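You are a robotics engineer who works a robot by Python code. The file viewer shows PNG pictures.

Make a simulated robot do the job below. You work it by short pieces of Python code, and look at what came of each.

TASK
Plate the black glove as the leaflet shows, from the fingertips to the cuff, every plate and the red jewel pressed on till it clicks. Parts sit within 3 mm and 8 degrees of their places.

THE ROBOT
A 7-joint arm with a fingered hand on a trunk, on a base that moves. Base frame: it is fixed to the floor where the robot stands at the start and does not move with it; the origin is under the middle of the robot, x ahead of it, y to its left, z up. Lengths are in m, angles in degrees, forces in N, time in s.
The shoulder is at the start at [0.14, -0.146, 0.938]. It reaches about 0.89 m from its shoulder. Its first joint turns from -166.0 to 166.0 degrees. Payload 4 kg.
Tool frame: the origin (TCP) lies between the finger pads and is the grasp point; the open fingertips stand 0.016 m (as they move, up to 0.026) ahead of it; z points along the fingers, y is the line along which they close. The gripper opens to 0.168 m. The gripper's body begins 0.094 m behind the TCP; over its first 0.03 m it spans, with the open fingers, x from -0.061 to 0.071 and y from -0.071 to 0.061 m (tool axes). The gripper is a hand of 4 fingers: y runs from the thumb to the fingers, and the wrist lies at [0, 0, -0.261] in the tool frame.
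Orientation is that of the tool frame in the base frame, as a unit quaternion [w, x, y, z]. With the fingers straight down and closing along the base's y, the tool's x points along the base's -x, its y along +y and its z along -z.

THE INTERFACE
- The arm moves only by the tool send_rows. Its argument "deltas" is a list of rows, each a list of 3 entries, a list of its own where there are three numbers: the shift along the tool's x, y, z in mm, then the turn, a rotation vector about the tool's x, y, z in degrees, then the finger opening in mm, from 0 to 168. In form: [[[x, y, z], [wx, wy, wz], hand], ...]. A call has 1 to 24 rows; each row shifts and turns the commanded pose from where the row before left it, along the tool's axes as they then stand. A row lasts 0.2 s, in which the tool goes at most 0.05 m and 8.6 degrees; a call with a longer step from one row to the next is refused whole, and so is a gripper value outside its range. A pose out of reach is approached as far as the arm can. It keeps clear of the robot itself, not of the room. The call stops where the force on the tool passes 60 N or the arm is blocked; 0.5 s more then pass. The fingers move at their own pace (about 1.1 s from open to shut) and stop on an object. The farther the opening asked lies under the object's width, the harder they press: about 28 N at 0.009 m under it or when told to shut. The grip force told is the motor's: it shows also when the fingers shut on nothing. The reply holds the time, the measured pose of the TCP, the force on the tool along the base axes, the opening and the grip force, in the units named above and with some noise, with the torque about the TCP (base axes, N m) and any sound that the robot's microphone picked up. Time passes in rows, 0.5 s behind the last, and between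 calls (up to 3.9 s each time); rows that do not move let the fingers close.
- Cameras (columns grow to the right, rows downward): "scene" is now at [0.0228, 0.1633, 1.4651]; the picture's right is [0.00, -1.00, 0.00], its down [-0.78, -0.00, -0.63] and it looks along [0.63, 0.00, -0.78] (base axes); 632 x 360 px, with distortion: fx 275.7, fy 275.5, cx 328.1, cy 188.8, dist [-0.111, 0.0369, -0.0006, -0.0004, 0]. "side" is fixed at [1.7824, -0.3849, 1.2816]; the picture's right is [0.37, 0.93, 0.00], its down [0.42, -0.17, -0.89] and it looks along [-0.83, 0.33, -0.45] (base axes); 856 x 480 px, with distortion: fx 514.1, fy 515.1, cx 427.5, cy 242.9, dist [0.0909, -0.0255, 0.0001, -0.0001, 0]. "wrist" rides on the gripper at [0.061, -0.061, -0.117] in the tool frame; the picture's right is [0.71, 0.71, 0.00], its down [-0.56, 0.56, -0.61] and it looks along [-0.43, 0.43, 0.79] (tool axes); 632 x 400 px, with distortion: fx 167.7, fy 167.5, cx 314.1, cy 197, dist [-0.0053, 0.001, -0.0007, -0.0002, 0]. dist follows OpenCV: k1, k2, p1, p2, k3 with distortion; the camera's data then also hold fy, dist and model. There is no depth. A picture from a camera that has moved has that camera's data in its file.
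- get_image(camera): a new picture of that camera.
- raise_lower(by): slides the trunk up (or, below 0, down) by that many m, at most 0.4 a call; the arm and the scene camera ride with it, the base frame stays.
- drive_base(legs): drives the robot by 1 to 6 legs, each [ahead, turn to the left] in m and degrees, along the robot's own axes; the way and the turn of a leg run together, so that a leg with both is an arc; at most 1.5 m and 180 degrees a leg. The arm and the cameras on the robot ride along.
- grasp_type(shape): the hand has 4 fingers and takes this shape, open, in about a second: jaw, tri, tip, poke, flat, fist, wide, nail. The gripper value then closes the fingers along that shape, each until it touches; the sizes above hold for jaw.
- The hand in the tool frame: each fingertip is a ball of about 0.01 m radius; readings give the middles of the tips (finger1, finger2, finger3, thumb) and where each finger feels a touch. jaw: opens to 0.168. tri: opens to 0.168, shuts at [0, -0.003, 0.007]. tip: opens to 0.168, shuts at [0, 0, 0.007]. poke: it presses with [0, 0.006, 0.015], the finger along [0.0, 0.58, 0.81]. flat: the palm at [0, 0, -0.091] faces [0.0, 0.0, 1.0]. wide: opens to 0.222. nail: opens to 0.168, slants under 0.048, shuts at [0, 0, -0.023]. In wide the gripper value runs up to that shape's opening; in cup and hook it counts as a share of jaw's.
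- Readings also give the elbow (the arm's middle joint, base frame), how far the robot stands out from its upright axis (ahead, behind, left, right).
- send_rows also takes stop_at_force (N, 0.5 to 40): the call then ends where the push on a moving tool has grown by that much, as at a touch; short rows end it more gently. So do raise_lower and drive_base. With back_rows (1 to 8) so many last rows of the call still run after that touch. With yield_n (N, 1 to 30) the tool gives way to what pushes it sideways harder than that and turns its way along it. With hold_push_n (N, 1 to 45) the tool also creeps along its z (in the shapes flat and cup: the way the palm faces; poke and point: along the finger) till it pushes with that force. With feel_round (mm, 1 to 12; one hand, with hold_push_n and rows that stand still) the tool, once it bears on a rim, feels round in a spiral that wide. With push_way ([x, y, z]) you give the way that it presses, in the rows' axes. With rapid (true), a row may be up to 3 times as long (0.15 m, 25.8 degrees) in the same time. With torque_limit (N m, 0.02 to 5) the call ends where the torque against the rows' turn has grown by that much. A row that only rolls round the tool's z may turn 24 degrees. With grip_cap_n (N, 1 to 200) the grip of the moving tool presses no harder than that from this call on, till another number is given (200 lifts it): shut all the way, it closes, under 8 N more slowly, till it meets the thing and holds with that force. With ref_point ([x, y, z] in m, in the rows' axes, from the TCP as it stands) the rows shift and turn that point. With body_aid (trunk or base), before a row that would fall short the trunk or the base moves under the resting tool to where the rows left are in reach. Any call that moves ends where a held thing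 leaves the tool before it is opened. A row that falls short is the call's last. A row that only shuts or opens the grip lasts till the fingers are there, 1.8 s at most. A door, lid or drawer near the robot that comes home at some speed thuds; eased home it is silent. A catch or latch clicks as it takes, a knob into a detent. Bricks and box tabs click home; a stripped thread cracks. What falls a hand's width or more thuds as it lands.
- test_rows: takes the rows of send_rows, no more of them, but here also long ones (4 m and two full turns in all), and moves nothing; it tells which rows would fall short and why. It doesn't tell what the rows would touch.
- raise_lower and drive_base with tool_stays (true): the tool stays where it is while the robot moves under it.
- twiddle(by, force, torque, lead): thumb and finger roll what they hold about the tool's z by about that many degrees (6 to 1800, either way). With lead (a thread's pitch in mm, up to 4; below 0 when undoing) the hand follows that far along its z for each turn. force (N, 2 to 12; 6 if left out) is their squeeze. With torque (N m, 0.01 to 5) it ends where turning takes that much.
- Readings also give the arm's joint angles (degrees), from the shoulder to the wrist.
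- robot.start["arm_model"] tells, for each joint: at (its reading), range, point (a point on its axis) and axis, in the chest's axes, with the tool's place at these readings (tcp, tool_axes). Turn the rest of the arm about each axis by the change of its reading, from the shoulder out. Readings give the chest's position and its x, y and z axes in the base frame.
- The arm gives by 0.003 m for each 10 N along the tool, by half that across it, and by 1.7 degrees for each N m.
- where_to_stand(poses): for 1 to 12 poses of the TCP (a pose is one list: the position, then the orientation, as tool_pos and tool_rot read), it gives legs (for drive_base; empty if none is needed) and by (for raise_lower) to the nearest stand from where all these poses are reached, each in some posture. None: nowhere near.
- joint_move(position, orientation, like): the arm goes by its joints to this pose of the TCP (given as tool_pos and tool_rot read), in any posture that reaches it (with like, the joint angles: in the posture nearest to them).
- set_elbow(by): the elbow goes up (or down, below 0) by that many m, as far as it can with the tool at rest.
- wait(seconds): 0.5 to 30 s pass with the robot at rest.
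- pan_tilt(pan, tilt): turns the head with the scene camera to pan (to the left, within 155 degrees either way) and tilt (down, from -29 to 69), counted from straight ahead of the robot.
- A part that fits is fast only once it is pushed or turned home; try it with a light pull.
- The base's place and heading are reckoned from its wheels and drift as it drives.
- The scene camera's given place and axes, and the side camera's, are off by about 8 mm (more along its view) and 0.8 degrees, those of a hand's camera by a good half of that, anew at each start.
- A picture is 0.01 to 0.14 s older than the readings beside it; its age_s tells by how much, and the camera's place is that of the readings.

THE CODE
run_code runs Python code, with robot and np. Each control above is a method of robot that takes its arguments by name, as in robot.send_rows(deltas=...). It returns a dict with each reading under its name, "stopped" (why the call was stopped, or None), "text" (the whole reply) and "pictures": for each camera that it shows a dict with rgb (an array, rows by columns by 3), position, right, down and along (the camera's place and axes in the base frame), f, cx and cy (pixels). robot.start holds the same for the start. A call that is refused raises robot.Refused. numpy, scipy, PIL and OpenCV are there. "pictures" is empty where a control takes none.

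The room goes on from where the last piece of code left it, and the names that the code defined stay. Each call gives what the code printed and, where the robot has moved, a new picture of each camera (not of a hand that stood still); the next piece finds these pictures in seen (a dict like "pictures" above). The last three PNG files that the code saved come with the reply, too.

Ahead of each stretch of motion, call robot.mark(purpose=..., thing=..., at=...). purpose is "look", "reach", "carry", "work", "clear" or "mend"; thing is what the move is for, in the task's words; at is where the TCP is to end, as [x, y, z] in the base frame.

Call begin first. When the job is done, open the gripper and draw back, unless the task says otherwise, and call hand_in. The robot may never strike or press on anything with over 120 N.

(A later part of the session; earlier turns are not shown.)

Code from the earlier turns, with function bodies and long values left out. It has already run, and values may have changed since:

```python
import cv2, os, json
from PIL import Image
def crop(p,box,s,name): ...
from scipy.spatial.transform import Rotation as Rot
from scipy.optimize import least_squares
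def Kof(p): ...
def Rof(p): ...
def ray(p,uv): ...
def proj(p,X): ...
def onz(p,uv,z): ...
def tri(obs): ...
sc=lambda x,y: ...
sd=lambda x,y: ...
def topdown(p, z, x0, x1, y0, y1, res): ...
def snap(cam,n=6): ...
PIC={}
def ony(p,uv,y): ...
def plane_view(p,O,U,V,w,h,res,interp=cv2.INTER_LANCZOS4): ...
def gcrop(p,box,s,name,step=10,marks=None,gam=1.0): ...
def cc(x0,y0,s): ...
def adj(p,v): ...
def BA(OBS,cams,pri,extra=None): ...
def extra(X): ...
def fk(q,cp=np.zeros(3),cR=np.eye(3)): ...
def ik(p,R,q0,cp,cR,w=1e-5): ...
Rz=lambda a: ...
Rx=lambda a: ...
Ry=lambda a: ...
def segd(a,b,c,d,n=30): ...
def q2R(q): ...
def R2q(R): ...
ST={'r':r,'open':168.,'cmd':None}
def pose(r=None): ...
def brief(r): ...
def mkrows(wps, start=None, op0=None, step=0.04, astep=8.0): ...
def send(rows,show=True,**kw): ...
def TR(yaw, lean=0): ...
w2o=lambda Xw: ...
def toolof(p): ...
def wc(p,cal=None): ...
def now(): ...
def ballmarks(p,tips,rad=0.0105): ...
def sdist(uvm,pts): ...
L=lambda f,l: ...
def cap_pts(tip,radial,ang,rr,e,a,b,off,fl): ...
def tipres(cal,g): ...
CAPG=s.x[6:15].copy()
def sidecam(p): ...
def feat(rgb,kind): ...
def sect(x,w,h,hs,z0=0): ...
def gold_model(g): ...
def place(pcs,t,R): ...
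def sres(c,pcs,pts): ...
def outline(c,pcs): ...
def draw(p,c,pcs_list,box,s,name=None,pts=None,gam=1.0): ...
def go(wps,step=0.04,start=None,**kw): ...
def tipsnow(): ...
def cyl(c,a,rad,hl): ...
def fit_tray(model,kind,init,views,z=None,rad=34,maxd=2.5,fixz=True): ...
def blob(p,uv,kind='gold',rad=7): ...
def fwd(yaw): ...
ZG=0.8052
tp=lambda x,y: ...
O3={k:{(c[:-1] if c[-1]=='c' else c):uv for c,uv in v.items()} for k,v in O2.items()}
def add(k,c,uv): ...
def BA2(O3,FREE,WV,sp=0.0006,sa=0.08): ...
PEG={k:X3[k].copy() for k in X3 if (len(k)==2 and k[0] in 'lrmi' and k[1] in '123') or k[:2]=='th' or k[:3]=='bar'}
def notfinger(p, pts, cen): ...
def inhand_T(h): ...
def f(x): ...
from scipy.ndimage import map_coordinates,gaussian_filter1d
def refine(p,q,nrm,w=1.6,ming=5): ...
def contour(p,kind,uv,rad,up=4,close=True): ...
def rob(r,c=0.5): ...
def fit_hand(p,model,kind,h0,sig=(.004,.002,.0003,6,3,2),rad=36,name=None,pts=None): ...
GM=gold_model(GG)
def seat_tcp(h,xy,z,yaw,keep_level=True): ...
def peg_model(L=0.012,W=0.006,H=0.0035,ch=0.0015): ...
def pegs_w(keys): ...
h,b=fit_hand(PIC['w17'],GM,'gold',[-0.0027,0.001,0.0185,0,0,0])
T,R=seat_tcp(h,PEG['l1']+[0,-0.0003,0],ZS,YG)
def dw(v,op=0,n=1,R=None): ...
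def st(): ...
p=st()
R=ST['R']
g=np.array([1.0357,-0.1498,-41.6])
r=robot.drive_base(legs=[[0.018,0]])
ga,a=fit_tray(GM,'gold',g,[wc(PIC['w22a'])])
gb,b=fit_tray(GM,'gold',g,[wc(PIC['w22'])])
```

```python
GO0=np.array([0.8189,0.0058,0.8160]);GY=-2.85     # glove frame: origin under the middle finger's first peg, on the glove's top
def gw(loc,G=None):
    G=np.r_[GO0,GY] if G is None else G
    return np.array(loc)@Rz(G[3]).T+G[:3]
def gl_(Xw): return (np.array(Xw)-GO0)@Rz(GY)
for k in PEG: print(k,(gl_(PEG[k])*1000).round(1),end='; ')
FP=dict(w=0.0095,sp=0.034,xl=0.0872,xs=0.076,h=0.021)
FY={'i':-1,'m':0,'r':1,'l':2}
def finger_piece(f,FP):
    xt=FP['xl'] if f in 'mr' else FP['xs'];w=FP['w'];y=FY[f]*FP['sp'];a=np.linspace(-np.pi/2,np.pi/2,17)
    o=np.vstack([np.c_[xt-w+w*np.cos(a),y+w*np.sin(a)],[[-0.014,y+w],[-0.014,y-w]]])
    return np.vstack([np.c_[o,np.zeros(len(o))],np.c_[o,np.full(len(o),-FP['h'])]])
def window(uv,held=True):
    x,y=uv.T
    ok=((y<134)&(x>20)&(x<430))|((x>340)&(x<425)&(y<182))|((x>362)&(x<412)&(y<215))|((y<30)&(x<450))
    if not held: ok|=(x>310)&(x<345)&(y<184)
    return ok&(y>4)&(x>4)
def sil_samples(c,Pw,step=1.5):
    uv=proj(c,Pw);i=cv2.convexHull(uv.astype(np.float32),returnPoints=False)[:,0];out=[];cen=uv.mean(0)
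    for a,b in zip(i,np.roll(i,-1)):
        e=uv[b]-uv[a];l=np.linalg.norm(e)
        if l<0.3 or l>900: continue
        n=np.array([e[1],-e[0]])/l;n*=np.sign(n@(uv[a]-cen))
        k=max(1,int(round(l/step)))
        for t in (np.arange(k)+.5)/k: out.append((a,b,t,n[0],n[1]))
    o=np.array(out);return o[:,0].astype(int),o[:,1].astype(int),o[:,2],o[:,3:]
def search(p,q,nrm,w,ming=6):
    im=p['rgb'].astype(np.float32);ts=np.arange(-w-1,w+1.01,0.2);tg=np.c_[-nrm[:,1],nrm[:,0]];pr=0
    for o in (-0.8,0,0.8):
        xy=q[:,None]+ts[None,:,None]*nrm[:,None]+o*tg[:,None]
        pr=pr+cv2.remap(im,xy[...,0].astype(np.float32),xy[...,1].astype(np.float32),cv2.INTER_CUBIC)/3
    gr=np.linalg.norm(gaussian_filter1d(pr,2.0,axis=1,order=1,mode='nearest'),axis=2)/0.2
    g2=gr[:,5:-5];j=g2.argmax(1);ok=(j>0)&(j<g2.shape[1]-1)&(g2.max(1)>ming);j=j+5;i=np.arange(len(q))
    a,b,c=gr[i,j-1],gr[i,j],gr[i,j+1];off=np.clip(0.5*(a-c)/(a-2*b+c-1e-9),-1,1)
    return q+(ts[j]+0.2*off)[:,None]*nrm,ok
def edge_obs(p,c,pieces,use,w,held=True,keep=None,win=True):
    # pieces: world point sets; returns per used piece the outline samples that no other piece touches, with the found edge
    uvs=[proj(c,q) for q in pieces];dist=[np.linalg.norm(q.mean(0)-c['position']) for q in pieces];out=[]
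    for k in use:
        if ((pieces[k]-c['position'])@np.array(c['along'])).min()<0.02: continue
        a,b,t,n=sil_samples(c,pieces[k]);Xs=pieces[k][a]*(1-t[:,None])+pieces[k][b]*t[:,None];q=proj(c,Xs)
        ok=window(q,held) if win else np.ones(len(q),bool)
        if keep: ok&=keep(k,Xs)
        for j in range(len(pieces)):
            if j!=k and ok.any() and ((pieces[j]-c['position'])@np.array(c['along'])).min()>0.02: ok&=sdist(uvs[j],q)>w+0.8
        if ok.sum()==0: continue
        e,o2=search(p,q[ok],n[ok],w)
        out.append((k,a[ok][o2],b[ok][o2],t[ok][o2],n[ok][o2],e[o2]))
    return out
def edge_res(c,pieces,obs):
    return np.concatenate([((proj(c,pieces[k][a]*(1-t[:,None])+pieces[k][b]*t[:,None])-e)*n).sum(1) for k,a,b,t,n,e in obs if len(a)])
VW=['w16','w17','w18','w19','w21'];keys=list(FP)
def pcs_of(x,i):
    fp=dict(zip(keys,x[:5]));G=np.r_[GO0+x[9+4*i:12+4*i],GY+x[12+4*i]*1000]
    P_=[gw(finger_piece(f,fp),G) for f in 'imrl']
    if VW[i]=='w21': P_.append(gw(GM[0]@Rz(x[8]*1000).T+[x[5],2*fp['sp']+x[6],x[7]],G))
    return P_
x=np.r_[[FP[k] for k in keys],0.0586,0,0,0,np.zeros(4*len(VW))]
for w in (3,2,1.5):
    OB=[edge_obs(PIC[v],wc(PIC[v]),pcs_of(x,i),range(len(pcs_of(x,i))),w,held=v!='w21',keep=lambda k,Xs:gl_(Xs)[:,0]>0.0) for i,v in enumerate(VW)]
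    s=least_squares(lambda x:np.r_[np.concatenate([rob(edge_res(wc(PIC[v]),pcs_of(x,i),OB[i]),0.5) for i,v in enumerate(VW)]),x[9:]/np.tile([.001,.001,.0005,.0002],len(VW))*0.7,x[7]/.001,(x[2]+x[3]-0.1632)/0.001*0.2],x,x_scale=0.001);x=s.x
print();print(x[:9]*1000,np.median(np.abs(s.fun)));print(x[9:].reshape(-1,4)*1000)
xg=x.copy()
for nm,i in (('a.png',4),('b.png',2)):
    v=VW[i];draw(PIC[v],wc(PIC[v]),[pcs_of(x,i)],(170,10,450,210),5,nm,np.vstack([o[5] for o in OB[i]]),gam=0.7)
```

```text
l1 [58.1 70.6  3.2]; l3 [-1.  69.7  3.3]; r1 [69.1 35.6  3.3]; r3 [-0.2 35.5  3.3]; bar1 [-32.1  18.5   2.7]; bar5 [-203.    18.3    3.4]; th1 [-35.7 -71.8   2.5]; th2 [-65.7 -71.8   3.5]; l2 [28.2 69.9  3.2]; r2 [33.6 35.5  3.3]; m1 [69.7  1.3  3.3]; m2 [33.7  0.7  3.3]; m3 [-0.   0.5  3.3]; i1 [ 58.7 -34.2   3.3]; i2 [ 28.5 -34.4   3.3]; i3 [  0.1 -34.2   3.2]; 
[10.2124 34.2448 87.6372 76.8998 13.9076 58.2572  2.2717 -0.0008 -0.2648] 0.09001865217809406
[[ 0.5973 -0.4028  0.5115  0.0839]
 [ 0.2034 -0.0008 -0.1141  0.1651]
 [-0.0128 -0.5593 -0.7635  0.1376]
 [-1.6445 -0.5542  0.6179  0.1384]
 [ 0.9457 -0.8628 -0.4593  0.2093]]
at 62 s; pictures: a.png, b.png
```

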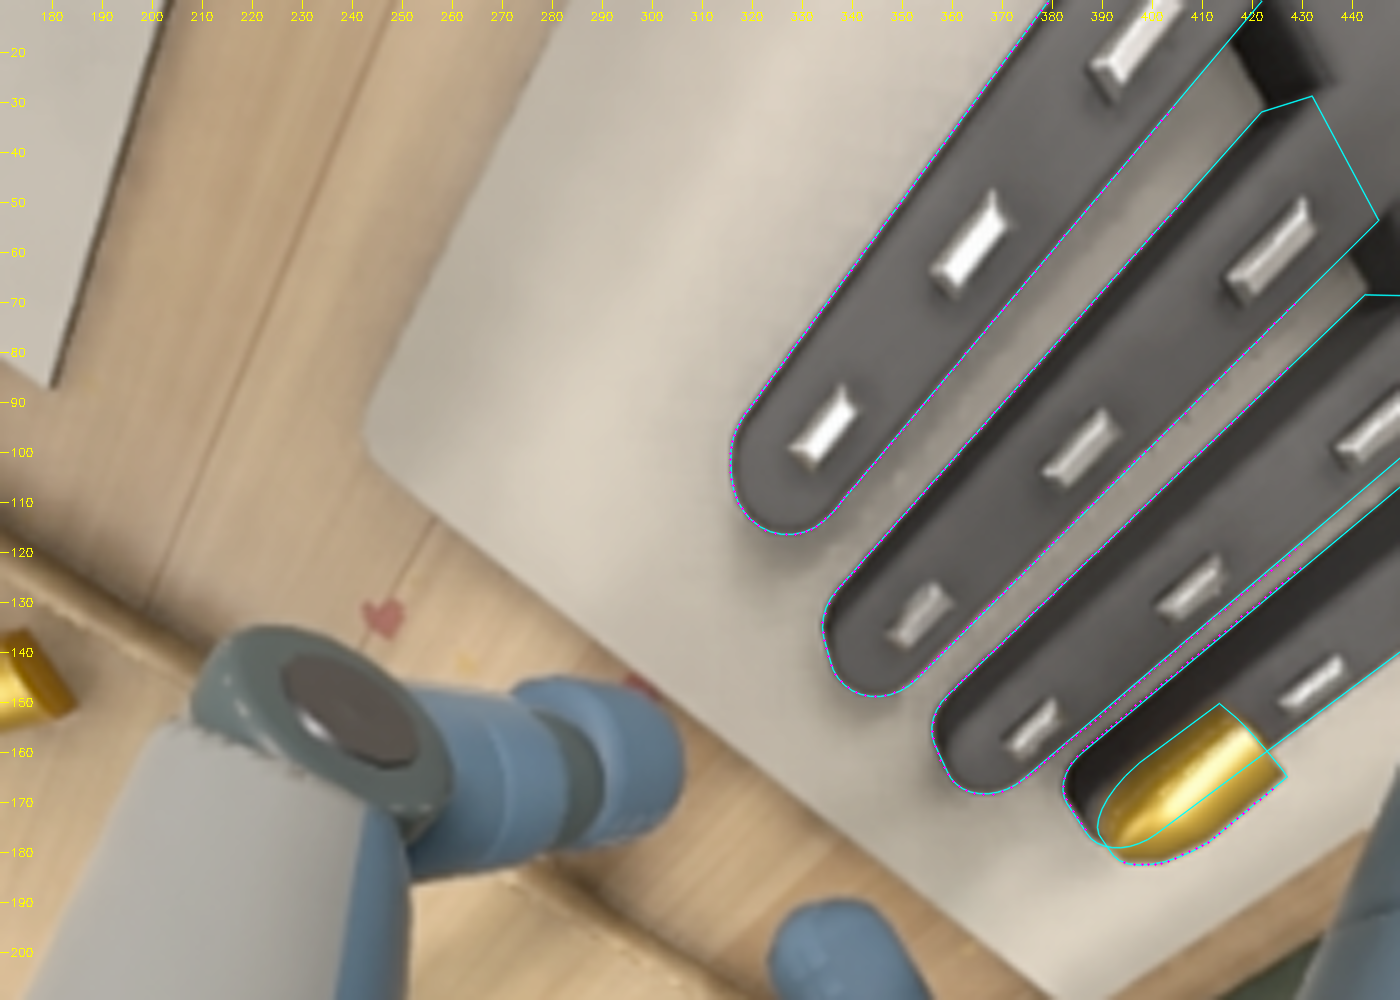

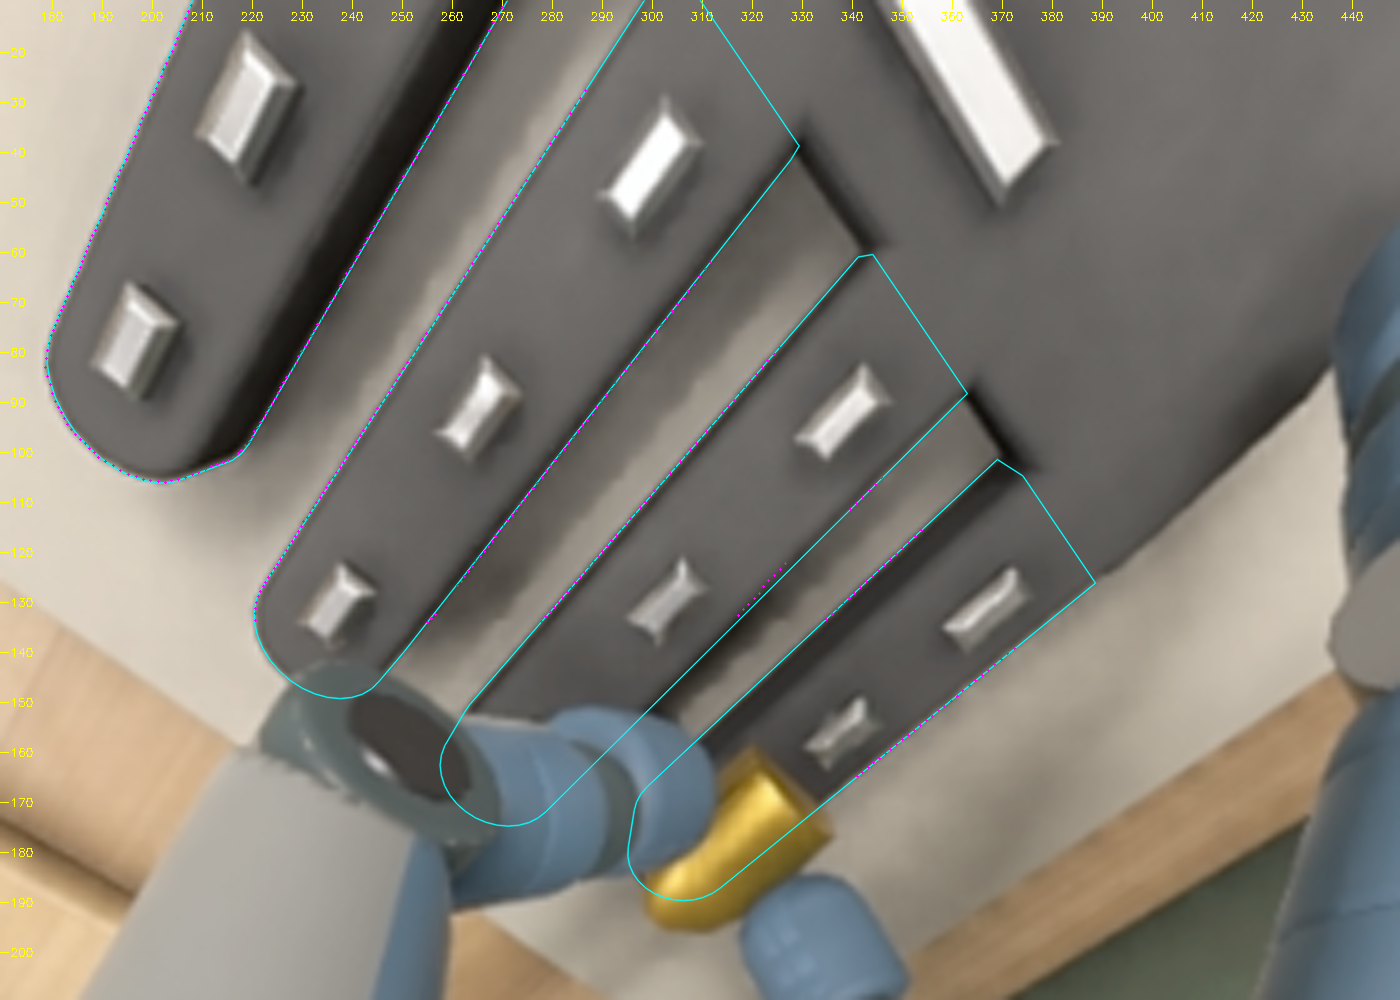

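```python
FP=dict(zip(keys,xg[:5]));GY=GY+0.12
G21=np.r_[GO0+xg[9+16:12+16],-2.85+xg[12+16]*1000]
c=wc(PIC['w21']);u=proj(c,gw([0.058,0.0685,0.007],G21))[0];pts=contour(PIC['w21'],'gold',u,30)
cs_=sidecam(PIC['s21']);us=proj(cs_,gw([0.058,0.0685,0.007]))[0];ps=contour(cs_,'gold',us,16)
for free in ('xy','xz','xyz'):
    def Wm(x,G): return [gw(GM[0]@Rz(x[3]*1000).T+[x[0],2*FP['sp']+(x[1] if 'y' in free else 0),x[2] if 'z' in free else 0],G)]
    s=least_squares(lambda x:np.r_[rob(sres(c,Wm(x,G21),pts)),x[1:3]*10],[.058,0,0,0],x_scale=0.001)
    print(free,s.x*1000,s.cost,'side res',np.round(sres(cs_,Wm(s.x,None),ps)[::3],1))
    if free=='xz': xs=s.x.copy()
free='xz'
a=draw(PIC['w21'],c,[Wm(xs,G21)],(375,140,435,190),12,None,pts,gam=0.7)
b=draw(cs_,cs_,[Wm(xs,None),[gw(finger_piece(f,FP)) for f in 'imrl']],(400,200,470,250),12,None,ps,gam=0.7)
Image.fromarray(np.hstack([a,b])).save('a.png')
im=topdown(wc(PIC['w18']),0.8193-0.0008,0.77,0.92,-0.05,0.11,0.0002)
G18=np.r_[GO0+xg[9+8:12+8],-2.85+xg[12+8]*1000]
def gview(p,G,z,x0,x1,y0,y1,res=0.0002,cam=None):
    return plane_view(cam or wc(p),gw([x0,y1,z],G),Rz(G[3])[:,0],-Rz(G[3])[:,1],x1-x0,y1-y0,res,cv2.INTER_CUBIC)
im=np.ascontiguousarray((255*(gview(PIC['w18'],G18,0.0033,-0.05,0.1,-0.05,0.09,0.000125)/255.)**0.7).astype(np.uint8))
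for f in 'imrl':
    for xx in ((0,0.0338,0.0696) if f in 'mr' else (0,0.0284,0.0587)): cv2.drawMarker(im,(int((xx+0.05)/0.000125),int((0.09-FY[f]*FP['sp'])/0.000125)),(255,0,0),cv2.MARKER_CROSS,14,1)
Image.fromarray(im).save('b.png')
```

```text
xy [58.2301  2.0643  0.      0.2163] 1.2702922017439808 side res [-1.4  0.5 -0.1  0.2  0.2]
xz [58.2853  0.      2.3995 -0.5428] 1.902731279541886 side res [-2.4  1.5  0.7  0.4 -0.2]
xyz [58.2303  1.7047  0.4274  0.1421] 1.2383976447607667 side res [-1.6  0.6  0.   0.2  0.1]
at 62 s; pictures: a.png, b.png
```

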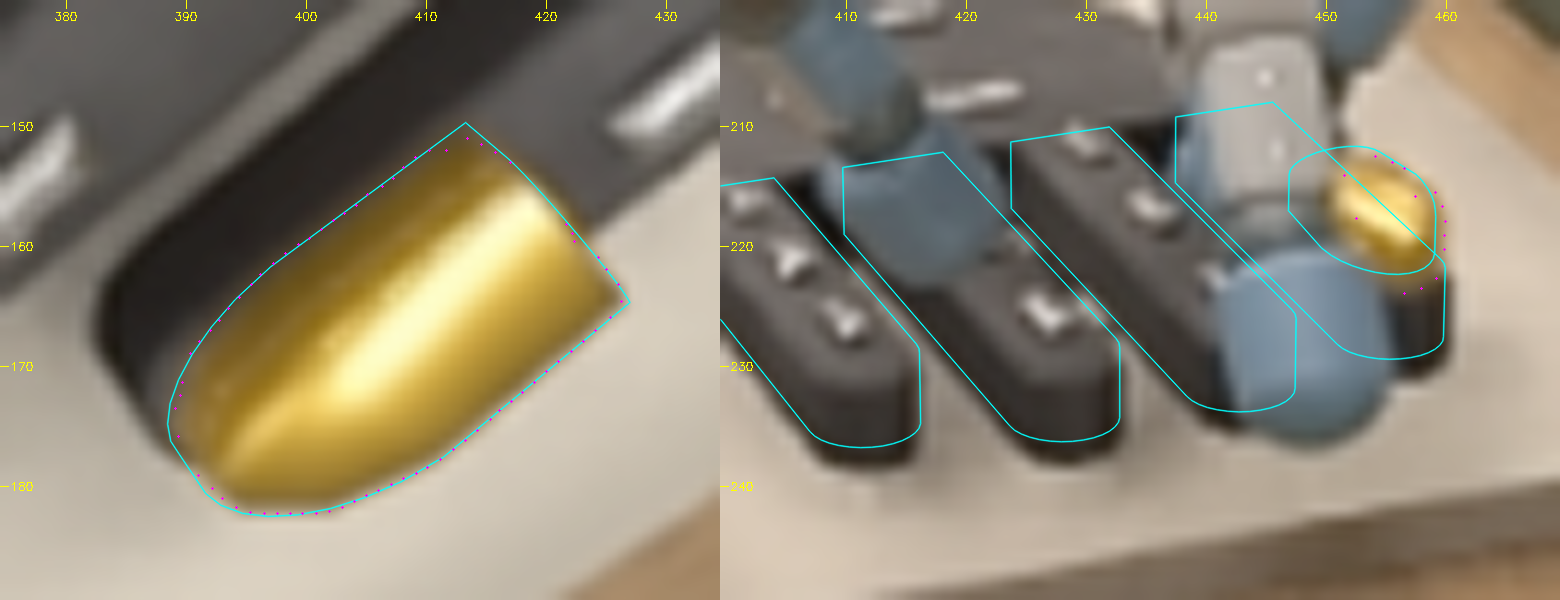

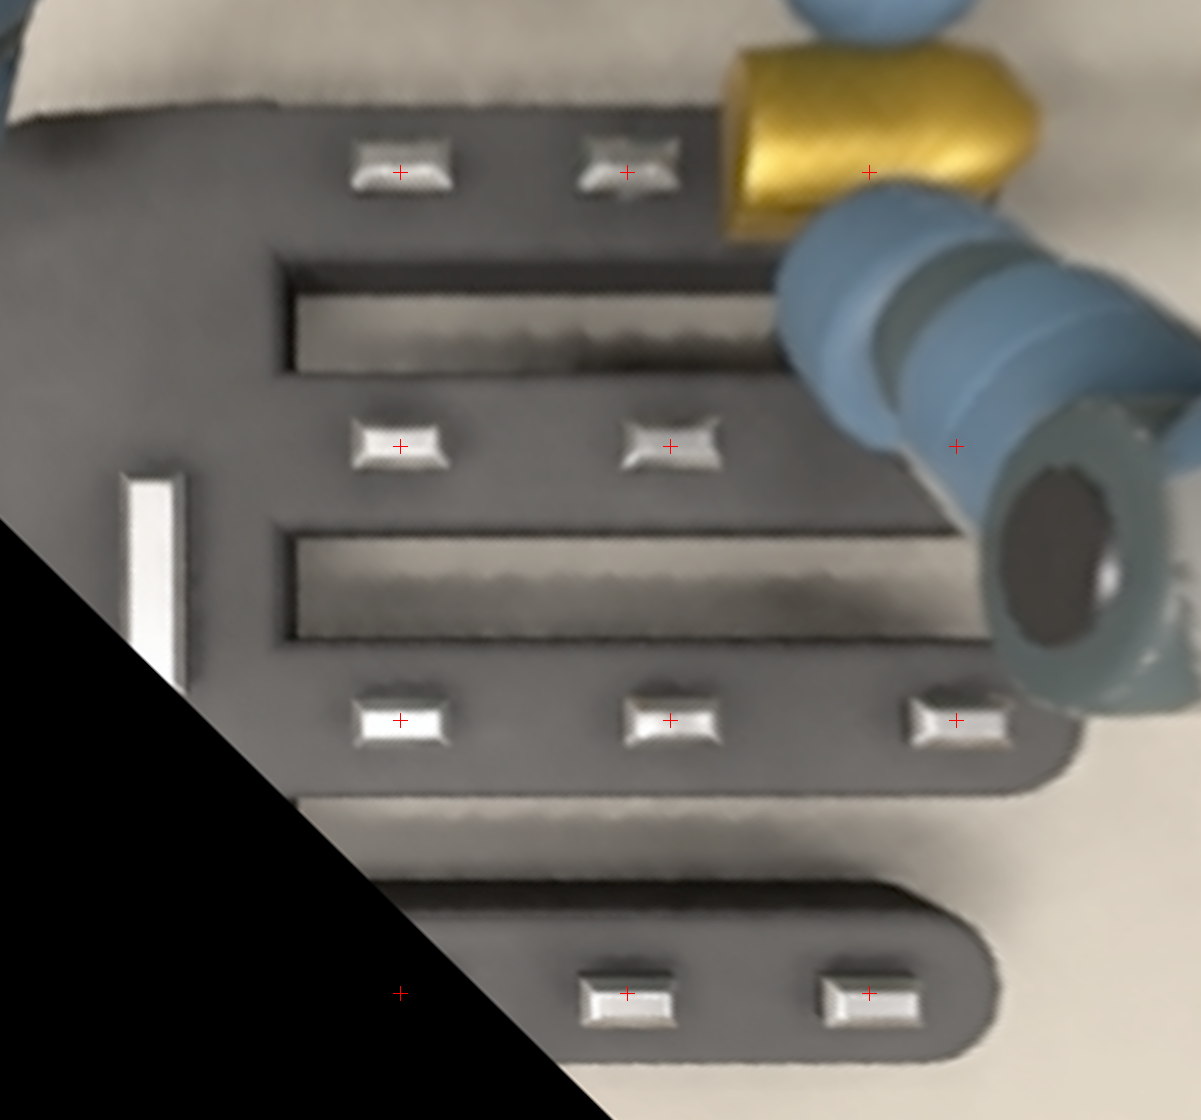

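```python
def finger_piece(f,FP):
    xt=FP['xl'] if f in 'mr' else FP['xs'];y=FY[f]*FP['sp'];a=np.linspace(-np.pi/2,np.pi/2,17);out=[];b=FP['b']
    for ins,z in ((b,0),(b*.3,-b*.3),(0,-b),(0,-FP['h']+b),(b*.3,-FP['h']+b*.3),(b,-FP['h'])):
        w=FP['w']-ins;o=np.vstack([np.c_[xt-FP['w']+w*np.cos(a),y+w*np.sin(a)],[[-0.014,y+w],[-0.014,y-w]]]);out.append(np.c_[o,np.full(len(o),z)])
    return np.vstack(out)
FP['b']=0.002;keys=list(FP);PX={'s':(0.0002,0.0286,0.059),'l':(0.0002,0.034,0.070)}
c18=wc(PIC['w18']);pv=lambda x,y:proj(c18,gw([x*0.000125-0.05,0.09-y*0.000125,0.0033],G18))[0]
PO={'w18':{k:pv(*v) for k,v in {'l3':(402,166),'l2':(630,166),'r3':(401,444),'r2':(672,444),'m3':(401,722),'m2':(672,722),'m1':(960,723),'i2':(628,1000),'i1':(872,1001)}.items()},
    'w16':{k:v['w16'] for k,v in O3.items() if k in PEG and 'w16' in v}}
def pegloc(k,sp,px,z): return [px['l' if k[0] in 'mr' else 's'][3-int(k[1])],FY[k[0]]*sp,z]
NV=len(VW);N0=13
def unpack(x): return dict(zip(keys,x[:6])),{'s':(0,x[8],x[9]),'l':(0,x[10],x[11])}
def Gof(x,i): return np.r_[GO0+x[N0+4*i:N0+3+4*i],GY+x[N0+3+4*i]*1000]
def pcs_of(x,i):
    fp,px=unpack(x);G=Gof(x,i);P_=[gw(finger_piece(f,fp),G) for f in 'imrl']
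    if VW[i]=='w21': P_.append(gw(GM[0]+[x[9]+x[6],2*fp['sp'],x[7]],G))
    return P_
def fall(x):
    fp,px=unpack(x);res=[rob(edge_res(wc(PIC[v]),pcs_of(x,i),OB[i]),0.5) for i,v in enumerate(VW)]
    for v,o in PO.items():
        i=VW.index(v);res.append(((proj(wc(PIC[v]),gw([pegloc(k,fp['sp'],px,x[12]) for k in o],Gof(x,i)))-np.array(list(o.values())))*2).ravel())
    res.append(rob(sres(wc(PIC['w21']),pcs_of(x,4)[4:],pts)))
    return np.r_[np.concatenate(res),x[N0:]/np.tile([.001,.001,.001,.0002],NV)*0.7,x[7]/.0003]
x=np.r_[[FP[k] for k in keys],0,0,.0285,.059,.034,.07,.003,np.zeros(4*NV)]
for w in (2,1.5):
    OB=[edge_obs(PIC[v],wc(PIC[v]),pcs_of(x,i),range(4),w,held=v!='w21',keep=lambda k,Xs:gl_(Xs)[:,0]>0.0) for i,v in enumerate(VW)]
    s=least_squares(fall,x,x_scale=0.001);x=s.x
print(keys,x[:N0]*1000,s.cost);print(x[N0:].reshape(-1,4)*1000)
xg=x.copy();FP,PX=unpack(x)
t,R=toolof(PIC['w19']);G=Gof(x,3)
hh,_=fit_hand(PIC['w19'],GM,'gold',h);a,B=inhand_T(hh);print('seated, held:',((t+R@a-G[:3])@Rz(G[3])*1000),'nominal',np.array(pegloc('l1',FP['sp'],PX,0))*1000)
for i,v in ((1,'w17'),(2,'w18')):
    t,R=toolof(PIC[v]);G=Gof(x,i);a,B=inhand_T(h);print(v,((t+R@a-G[:3])@Rz(G[3])*1000))
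```

```text
['w', 'sp', 'xl', 'xs', 'h', 'b'] [10.4511 34.797  88.9153 77.9326 19.389   3.0071  0.2767  0.0179 28.3695 58.6172 33.7376 69.5845  3.2495] 23.52801219096579
[[ 0.1712  0.4927  0.175   0.0195]
 [ 0.2594 -0.2071  0.3098  0.0635]
 [ 0.1382 -0.7889 -0.3335  0.0064]
 [-1.6597 -0.7613  1.2357  0.046 ]
 [ 0.3526  0.161  -0.549   0.1027]]
in hand mm [-3.4  1.2 18.5] deg [-0.1 -0.  -0.1] res 0.17 32
seated, held: [59.067  69.797  -0.1456] nominal [58.6172 69.5941  0.    ]
w17 [60.5808 69.6231 11.8829]
w18 [56.9475 70.0462  3.8276]
at 62 s; pictures: none, as the robot has not moved
```

```python
GCUR=np.r_[GO0+[0.0002,-0.0003,0],GY+0.04]
SEAT={k:np.array(pegloc(k,FP['sp'],PX,0.0)) for k in [f+n for f in 'imrl' for n in '123']}
for k in SEAT: SEAT[k][0]+=0.0002
SEAT['t1']=np.array([-0.0357,-0.0718,0]);SEAT['t2']=np.array([-0.0657,-0.0718,0])
MODEL={'gold':GM};PLACED={'l1':'gold'}
def glove_pcs(G):
    P_=[gw(finger_piece(f,FP),G) for f in 'imrl']+[gw(q,G) for q in EXTRA]
    n=len(P_)
    for k,m in PLACED.items(): P_+=[gw(q+SEAT[k],G) for q in MODEL[m]]
    return P_,n
EXTRA=[];KEEP=lambda k,L:L[:,0]>0.0 if k<4 else np.ones(len(L),bool)
def reg(p,held=True,G0=None,name=None,box=(150,5,450,215),sig=(.002,.002,.001,.0002)):
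    G0=GCUR.copy() if G0 is None else G0;c=wc(p);x=np.zeros(4);Gx=lambda x:G0+x*[1,1,1,1000]
    for w in (3.5,2,1.5):
        P_,n=glove_pcs(Gx(x))
        ob=edge_obs(p,c,P_,range(len(P_)),w,held,keep=lambda k,Xs:KEEP(k,(Xs-G0[:3])@Rz(G0[3])) if k<n else np.ones(len(Xs),bool))
        s=least_squares(lambda x:np.r_[rob(edge_res(c,glove_pcs(Gx(x))[0],ob),0.5 if w<3 else 1.5),x/np.array(sig)*0.7],x,x_scale=0.001);x=s.x
    sdv=np.sqrt(np.diag(np.linalg.inv(s.jac.T@s.jac)))*700
    print('reg d',(x*1000).round(2),'sd',sdv.round(2),'n',len(s.fun)-4,'res',np.median(np.abs(s.fun)).round(2))
    if name: draw(p,c,[glove_pcs(Gx(x))[0]],box,4,name,np.vstack([o[5] for o in ob]),gam=0.7)
    return Gx(x)
def wsnap(key,n=10):
    snap('wrist',2);PIC[key]=snap('wrist',n);PIC[key]['r']=ST['r'];return PIC[key]
def rel(p,h,G,k):
    t,R=toolof(p);a,B=inhand_T(h);e=(t+R@a-G[:3])@Rz(G[3])-SEAT[k];Q=Rz(G[3]).T@R@B
    ang=Rot.from_matrix(Q).as_euler('ZYX',degrees=True);print('plate from seat',k,(e*1000).round(2),'yaw,pitch,roll',ang.round(1));return e,ang
def touchdown(g,op=30,back=0.0015,R=None,z=None,f=2.0):
    R=TR(g[2]) if R is None else R;z=ZG if z is None else z
    T=np.r_[g[:2],z]-back*fwd(g[2])
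    return go([(T+[0,0,0.012],R,op,0.005),(T+[0,0,0.002],R,op,0.004),(T-[0,0,0.003],R,op,0.00125)],stop_at_force=f)
def pinch_lift(cap=4,lift=(3,8,14,18)):
    st()
    return send([[[0,0,0],[0,0,0],0]]*2+sum([dw([0,0,z]) for z in lift],[]),grip_cap_n=cap)
def seat_pose(h,k,dz,G=None):
    G=GCUR if G is None else G
    w=gw(SEAT[k],G);return seat_tcp(h,w,w[2]+dz,G[3])
g=np.array([1.0357,-0.151,-42.2])
r=touchdown(g)
r=pinch_lift();print(r['fingertips'],r.get('touch'))
h,a=fit_hand(wsnap('w23'),GM,'gold',[-0.0015,0.0,0.0185,0,0,0],name='a.png')
```

```text
t 65.1 p [ 1.0349 -0.1473  0.8034] yaw -42.2 z [ 0.003  0.001 -1.   ] F [0.5, 0.0, 1.3] T [-0.02, 0.02, 0.02] w 0.0282 g 0.0 q [9.1, -19.0, 27.0, 133.6, 0.2, 19.3, 49.0] chest z 1.1064 ['touch: [-, [0.0027, 0.0256, 0.018], -, [0.001, -0.0253, 0.0179]]', "joints allow a turn about the tool's z of: [140.0, -230.0]", "stopped in row 14: the force on the tool changed by as much as was asked; the commanded pose now lies on the row's line, as far along as the tool got"]
  cam-pose [ 1.0349 -0.1481  0.804 ] err mm [0.3 1.9 1.8] deg [ 0.02 -0.18  0.02] rows 14
t 66.8 p [ 1.0353 -0.1501  0.8458] yaw -42.2 z [ 0.003  0.001 -1.   ] F [0.2, 0.0, 0.0] T [-0.04, -0.01, -0.02] w 0.0137 g 3.9 q [9.1, -18.9, 17.9, 134.7, 0.2, 27.4, 48.8] chest z 1.1063 ['touch: [-, [0.0002, 0.0105, 0.0092], -, [-0.0001, -0.0101, 0.009]]', "joints allow a turn about the tool's z of: [140.0, -230.0]"]
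[[0.1093, -0.0001, -0.0012], [-0.0006, 0.0173, 0.0072], [-0.1118, -0.0002, -0.004], [-0.0001, -0.017, 0.006]] [None, [0.0002, 0.0105, 0.0092], None, [-0.0001, -0.0101, 0.009]]
in hand mm [-2.9  1.1 18.5] deg [ 0.5  0.4 -0.3] res 0.12 61
at 67 s; pictures: scene, wrist, side, a.png
```

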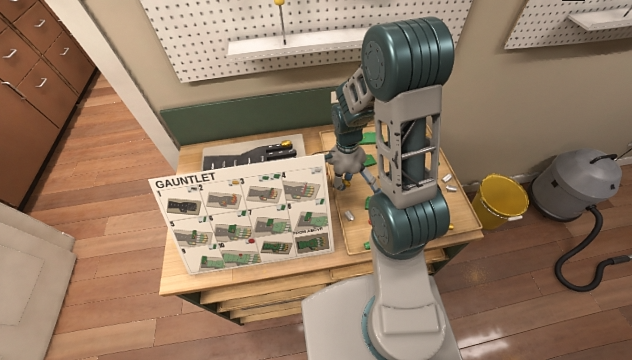

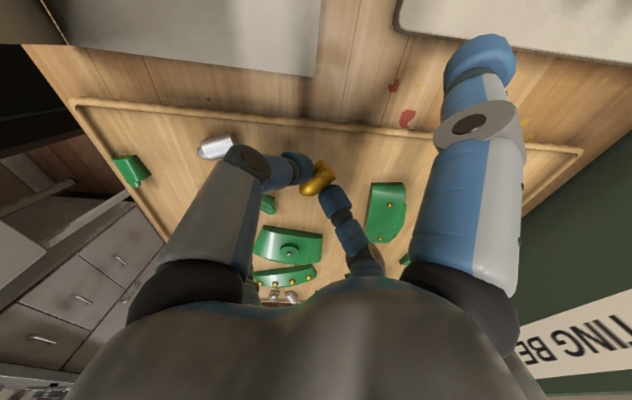

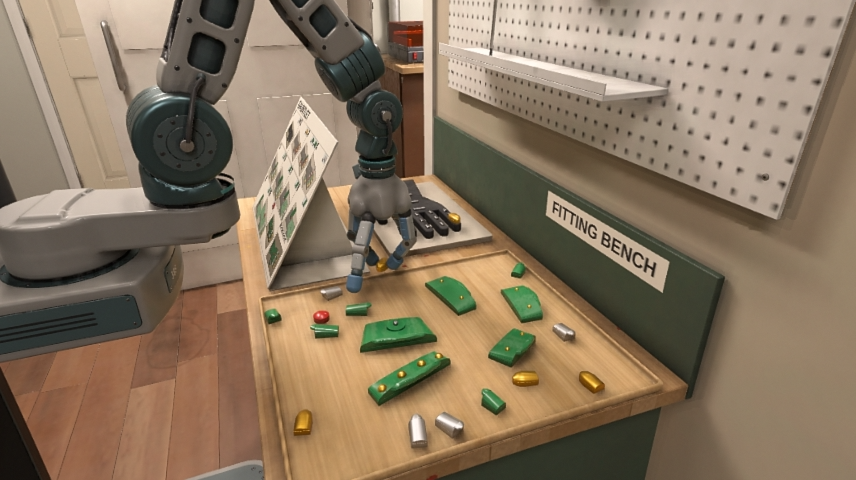

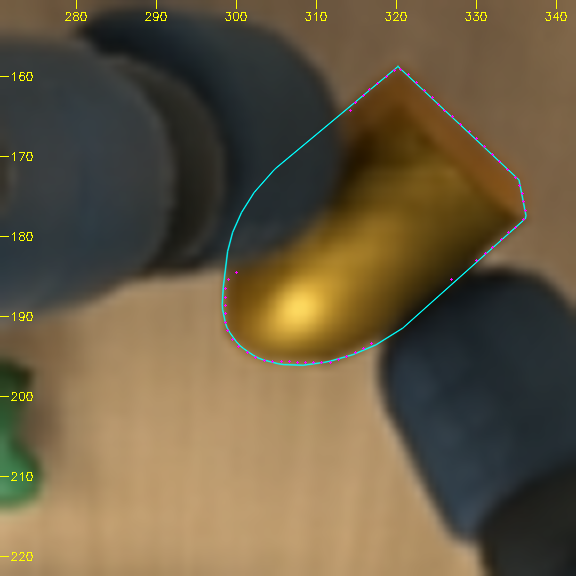

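```python
T,R=seat_pose(h,'m1',0.009)
robot.mark(purpose='carry',thing='the second gold fingertip plate to the middle finger',at=(T-[0,0,0.009]).tolist())
r=go([([1.0,-0.10,0.862],TR(-28),0,0.03),(T+[0.012,-0.01,0.014],R,0,0.035),(T+[0,0,0.005],R,0,0.01),(T,R,0,0.005)])
p=wsnap('w24');G=reg(p,name='a.png');h,_=fit_hand(p,GM,'gold',h,name='b.png');e,ang=rel(p,h,G,'m1')
```

```text
t 69.3 p [0.8838 0.0027 0.8463] yaw -3.2 z [-0.004  0.    -1.   ] F [-0.1, 0.8, 0.0] T [0.01, 0.04, -0.02] w 0.0136 g 4.3 q [-2.9, -19.3, 44.6, 86.3, -0.2, 48.9, 22.4] chest z 1.1064 ['touch: [-, [0.0, 0.0096, 0.0085], -, [0.0001, -0.0099, 0.0092]]', "joints allow a turn about the tool's z of: [160.0, -200.0]"]
  cam-pose [0.8845 0.0025 0.8464] err mm [-1.3  1.2  2.9] deg [ 0.2   0.18 -0.01] rows 10
reg d [ 0.05 -0.25  0.62  0.02] sd [0.54 0.09 0.16 0.12] n 259 res 0.05
in hand mm [-2.8  0.9 18.6] deg [-0.3  0.8 -0.3] res 0.15 23
plate from seat m1 [-1.59  1.26 11.22] yaw,pitch,roll [-0.8  1.  -0.1]
at 69 s; pictures: scene, wrist, side, a.png, b.png
```

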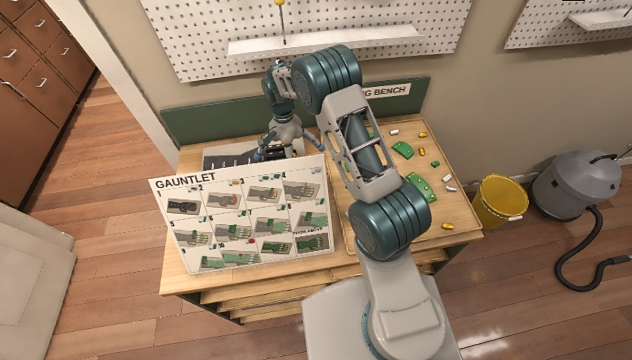

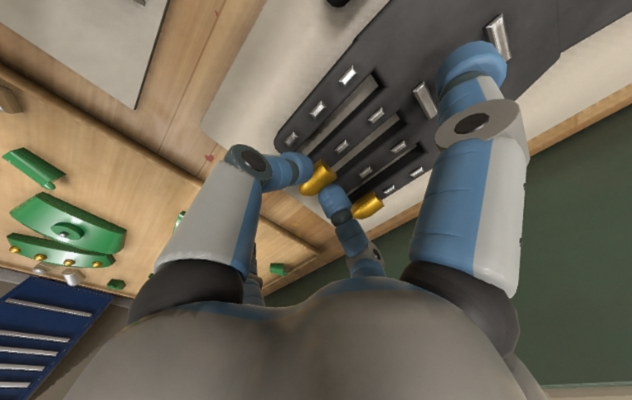

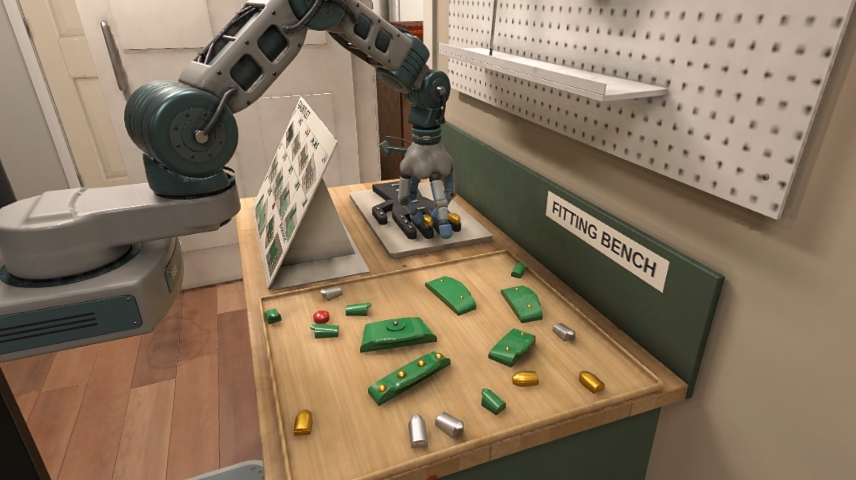

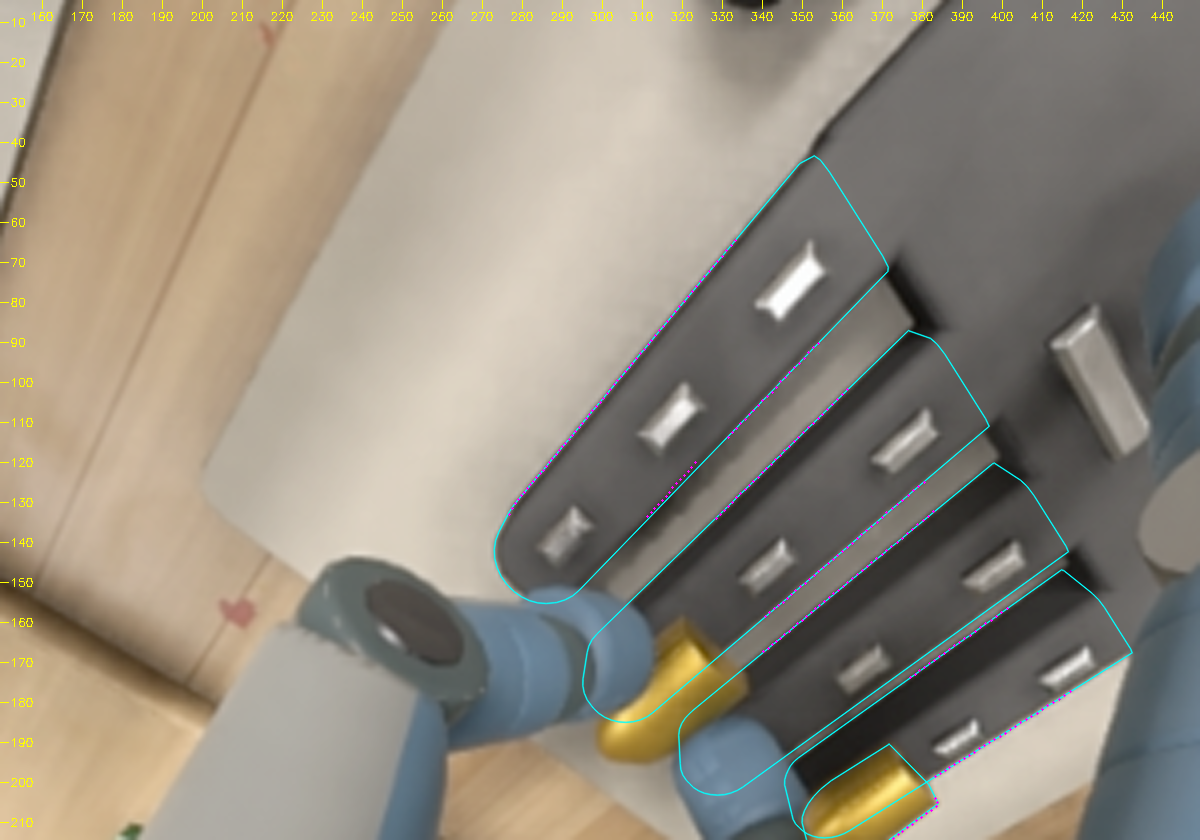

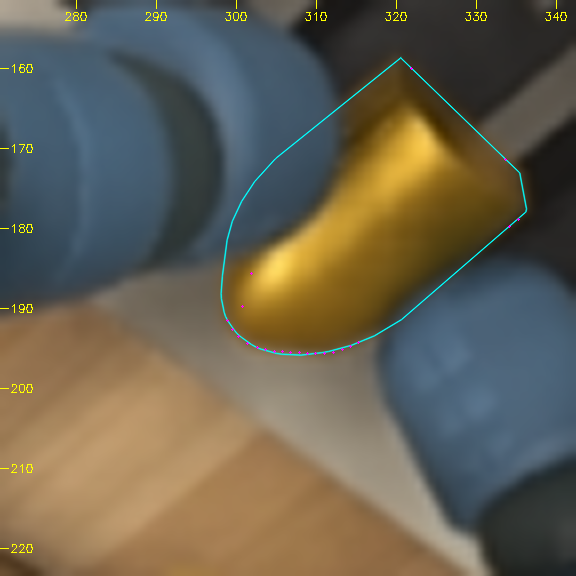

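```python
def peg_dx(p,G,held=True,keys=None):
    c=wc(p);out=[];P_,n=glove_pcs(G)
    for k in (keys or SEAT):
        if k in PLACED or k[0] in 'tbj': continue
        loc=SEAT[k]-[0.0002,0,0];cor=gw([loc+[a,b,0.003] for a in(-.009,.009) for b in(-.004,.004)],G)
        if ((cor-c['position'])@np.array(c['along'])).min()<0.03: continue
        uv=proj(c,cor)
        if not window(uv,held).all() or any((sdist(proj(c,q),uv)<0.5).any() for q in P_[n:]): continue
        im=gview(p,G,0.0025,loc[0]-0.01,loc[0]+0.01,loc[1]-0.004,loc[1]+0.004,0.0001,c).astype(float).mean(2)
        pr=im.max(0);bg=np.r_[pr[:15],pr[-15:]].mean();pk=np.percentile(pr,85)
        if pk-bg<25: continue
        i=np.where(pr>bg+0.35*(pk-bg))[0]
        if 95<i[-1]-i[0]<135: out.append(((i[0]+i[-1])/2-100)*0.0001)
    return np.array(out)
_reg=reg
def reg(p,held=True,**kw):
    G=_reg(p,held,**kw);dx=peg_dx(p,G,held);print(' peg dx',(dx*1000).round(1))
    if len(dx)>=2: G=G.copy();G[:3]+=Rz(G[3])[:,0]*np.median(dx)
    return G
def caps_w(p,tips=None):
    t,R=toolof(p);tips=tips or p['r']['fingertips'];out=[]
    for i,rad in ((1,[0,1,0]),(3,[0,-1,0])):
        tp_=np.array(tips[i]);ang=np.interp(abs(tp_[1]),[0.01,0.03,0.093],[-40,-31,17]);g_=CAPG[:6].copy();g_[3]=0.03
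        out.append(cap_pts(tp_,rad,ang,*g_)@R.T+t)
    return out
def track_hand(p,model,h0,sig=(.002,.001,.0003,3,2,1),name=None,rad=36,ws=(2.5,1.5),mask=None):
    c=wc(p);t,R=toolof(p);h0=np.array(h0,float);sc_=np.array([1,1,1,1000,1000,1000.]);caps=caps_w(p);x=h0/sc_
    def W(x):
        a,B=inhand_T(x*sc_);return place(model,t+R@a,R@B)
    for w in ws:
        ob=edge_obs(p,c,W(x)+caps,range(len(model)),w,win=False,keep=(lambda k,Xs:mask(proj(c,Xs))) if mask else None)
        s=least_squares(lambda x:np.r_[rob(edge_res(c,W(x),ob),0.4)*1.3,(x*sc_-h0)/np.array(sig)],x,x_scale=0.001);x=s.x
    h=x*sc_;u=proj(c,np.vstack(W(x)).mean(0))[0].astype(int)
    im=draw(p,c,[W(x)],(u[0]-rad,u[1]-rad,u[0]+rad,u[1]+rad),max(2,640//(2*rad)),name,np.vstack([o[5] for o in ob]),gam=0.7)
    print('in hand mm',(h[:3]*1000).round(1),'deg',h[3:].round(1),'res',np.median(np.abs(s.fun[:-6])).round(2),len(s.fun)-6)
    return h,im
for v in ('w17','w18','w19'): PLACED.pop('l1',None);reg(PIC[v])
PLACED['l1']='gold'
G=reg(p);h,_=track_hand(p,GM,[-0.0029,0.0011,0.0185,0.5,0.4,-0.3],name='b.png');e,ang=rel(p,h,G,'m1')
def gmove(v,n=1,op=0,yaw=0):
    rows=dw(Rz(GCUR[3])@np.array(v,float),op,n)
    for q in rows: q[1]=[0,0,-yaw/n]
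    return rows
def snapped(r): return 'snap' in str(r.get('heard','')) or 'click' in str(r.get('heard',''))
robot.mark(purpose='work',thing='press the gold plate onto the middle finger',at=(T-[0,0,0.009]).tolist())
st();e*=1000
r=send(gmove([-e[0],-e[1],-(e[2]-5)],2)+gmove([0,0,-8],8),stop_at_force=4);print(snapped(r))
p=wsnap('w25',6);G=reg(p);h2,_=track_hand(p,GM,h,name='a.png');e,ang=rel(p,h2,G,'m1')
```

```text
reg d [0.06 0.09 0.31 0.03] sd [0.14 0.04 0.12 0.06] n 439 res 0.07
 peg dx [ 0.5  0.2  0.2  0.  -0.1 -0.3]
reg d [-0.15 -0.48 -0.24 -0.01] sd [0.15 0.04 0.11 0.06] n 435 res 0.06
 peg dx [ 0.5  0.   0.2  0.  -0.2  0. ]
reg d [-1.89 -0.46  1.25  0.01] sd [0.14 0.04 0.1  0.06] n 421 res 0.06
 peg dx [ 0.4  0.  -0.  -0.3 -0.3]
reg d [ 0.05 -0.25  0.62  0.02] sd [0.54 0.09 0.16 0.12] n 259 res 0.05
 peg dx [-0.6 -0.4 -0.8 -0.6 -0.6 -0.5]
in hand mm [-2.8  0.9 18.5] deg [ 0.4  0.5 -0.3] res 0.24 47
plate from seat m1 [-1.09  1.2  11.31] yaw,pitch,roll [-0.1  0.7 -0.1]
t 71.5 p [0.8863 0.0009 0.8353] yaw -3.2 z [-0.004  0.002 -1.   ] F [-2.6, 0.4, 0.5] T [-0.01, 0.01, -0.02] w 0.0135 g 3.5 q [-2.7, -19.4, 45.6, 87.2, -0.2, 47.0, 22.3] chest z 1.1063 ['touch: [-, [0.0003, 0.0102, 0.0094], -, [0.0002, -0.0092, 0.009]]', "joints allow a turn about the tool's z of: [160.0, -200.0]", 'heard: snap', "stopped in row 9: the force on the tool changed by as much as was asked; the commanded pose now lies on the row's line, as far along as the tool got"]
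True
reg d [ 0.34  0.29 -0.07  0.01] sd [0.37 0.09 0.17 0.11] n 244 res 0.05
 peg dx [-0.6 -0.8 -0.5 -0.6 -1.  -0.4]
in hand mm [-2.2  0.8 18.4] deg [ 0.9  0.  -0.2] res 0.22 43
plate from seat m1 [ 0.35 -0.45  0.49] yaw,pitch,roll [ 0.4  0.3 -0. ]
at 72 s; pictures: scene, wrist, side, b.png, a.png
```

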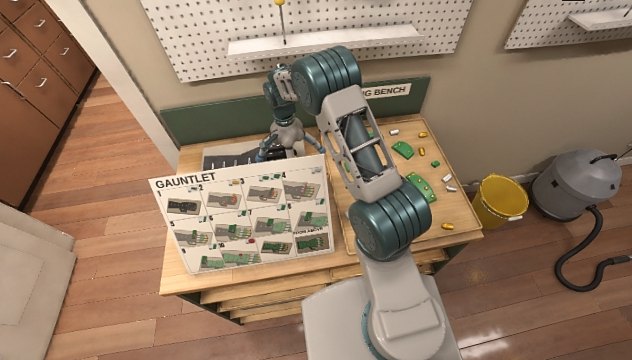

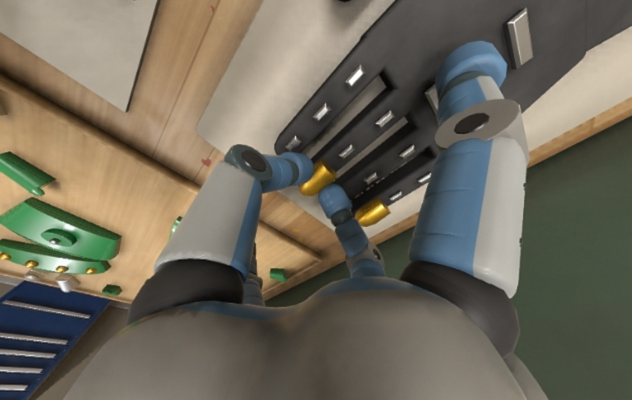

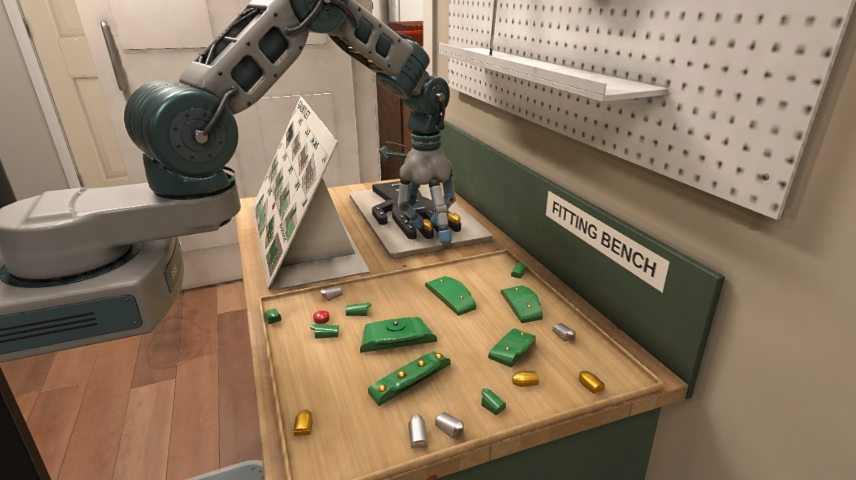

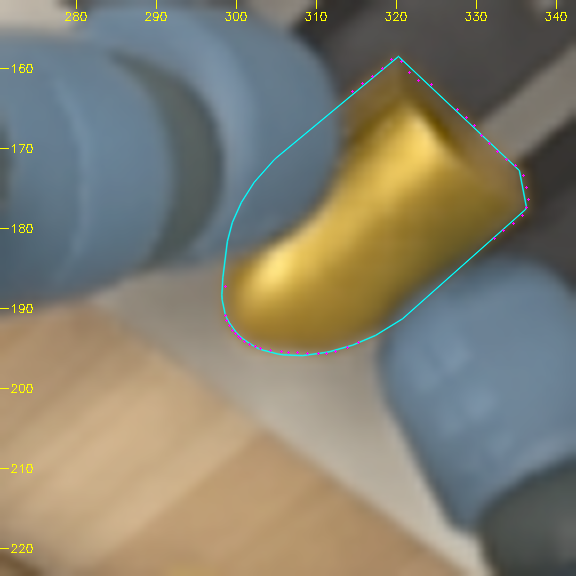

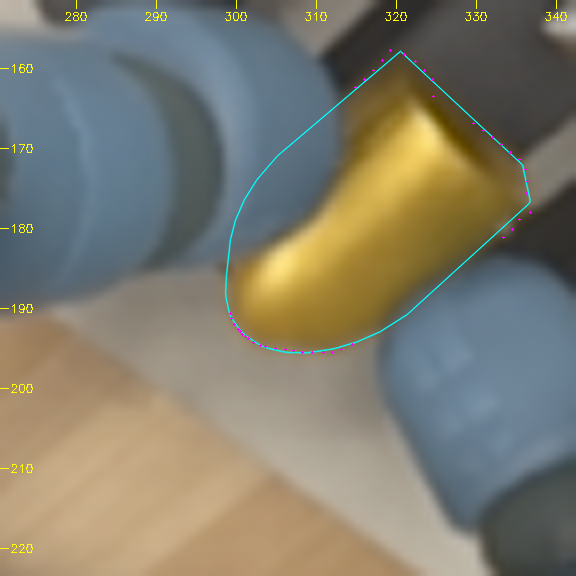

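```python
PLACED['m1']='gold'
def tray_view(p,cx,cy,hw=0.07,z=0.792,res=0.00025,grips=()):
    im=np.ascontiguousarray(topdown(p,z,cx-hw,cx+hw,cy-hw,cy+hw,res))
    for (x_,y_,yaw,op) in grips:
        lat=fwd(yaw+90)
        for sgn in(-1,1):
            q=np.array([x_,y_,0])+sgn*lat*(op/2000+0.0125);cv2.circle(im,(int((q[0]-cx+hw)/res),int((cy+hw-q[1])/res)),int(0.0115/res),(0,255,255),1)
    return im
a=tray_view(wc(PIC['w8']),1.3085,-0.348,grips=[(1.31,-0.3485,161,28)])
b=tray_view(sidecam(PIC['side0']),1.3936,0.027,grips=[(1.395,0.027,186,28)])
Image.fromarray(np.hstack([a,b])).save('a.png')
def mkrows(wps,start=None,op0=None,step=0.04,astep=8.3):
    p,R=start or pose();op=ST['open'] if op0 is None else op0;rows=[]
    for w in wps:
        p1,R1,o1=np.array(w[0],float),w[1],w[2];st_=w[3] if len(w)>3 else step
        rv=Rot.from_matrix(R.T@R1).as_rotvec()
        n=max(1,int(np.ceil(np.linalg.norm(p1-p)/st_-1e-6)),int(np.ceil(np.degrees(np.linalg.norm(rv))/astep-1e-6)))
        Rc=R
        for i in range(n):
            rows.append([(Rc.T@(p1-p)/n*1000).round(3).tolist(),np.degrees(rv/n).round(4).tolist(),float(o1)])
            Rc=Rc@Rot.from_rotvec(rv/n).as_matrix()
        p,R,op=p1,R1,o1
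    return rows,(p,R)
def test(wps,start=None):
    rows,_=mkrows(wps,start=start or now(),step=0.2,astep=40)
    r=robot.test_rows(deltas=rows);print(len(rows),r['text'].split('\nfingertips')[0])
p0=st();R0=ST['R']
W=[(p0+[0,0,0.025],R0,30),([1.08,-0.12,0.87],TR(-80),30),([1.27,-0.31,0.86],TR(-180),30),([1.3085,-0.348,0.83],TR(161),28)]
test(W+[([1.3085,-0.348,0.803],TR(161),28)])
```

```text
8 every row is in reach
at 72 s; pictures: scene, wrist, side, a.png
```

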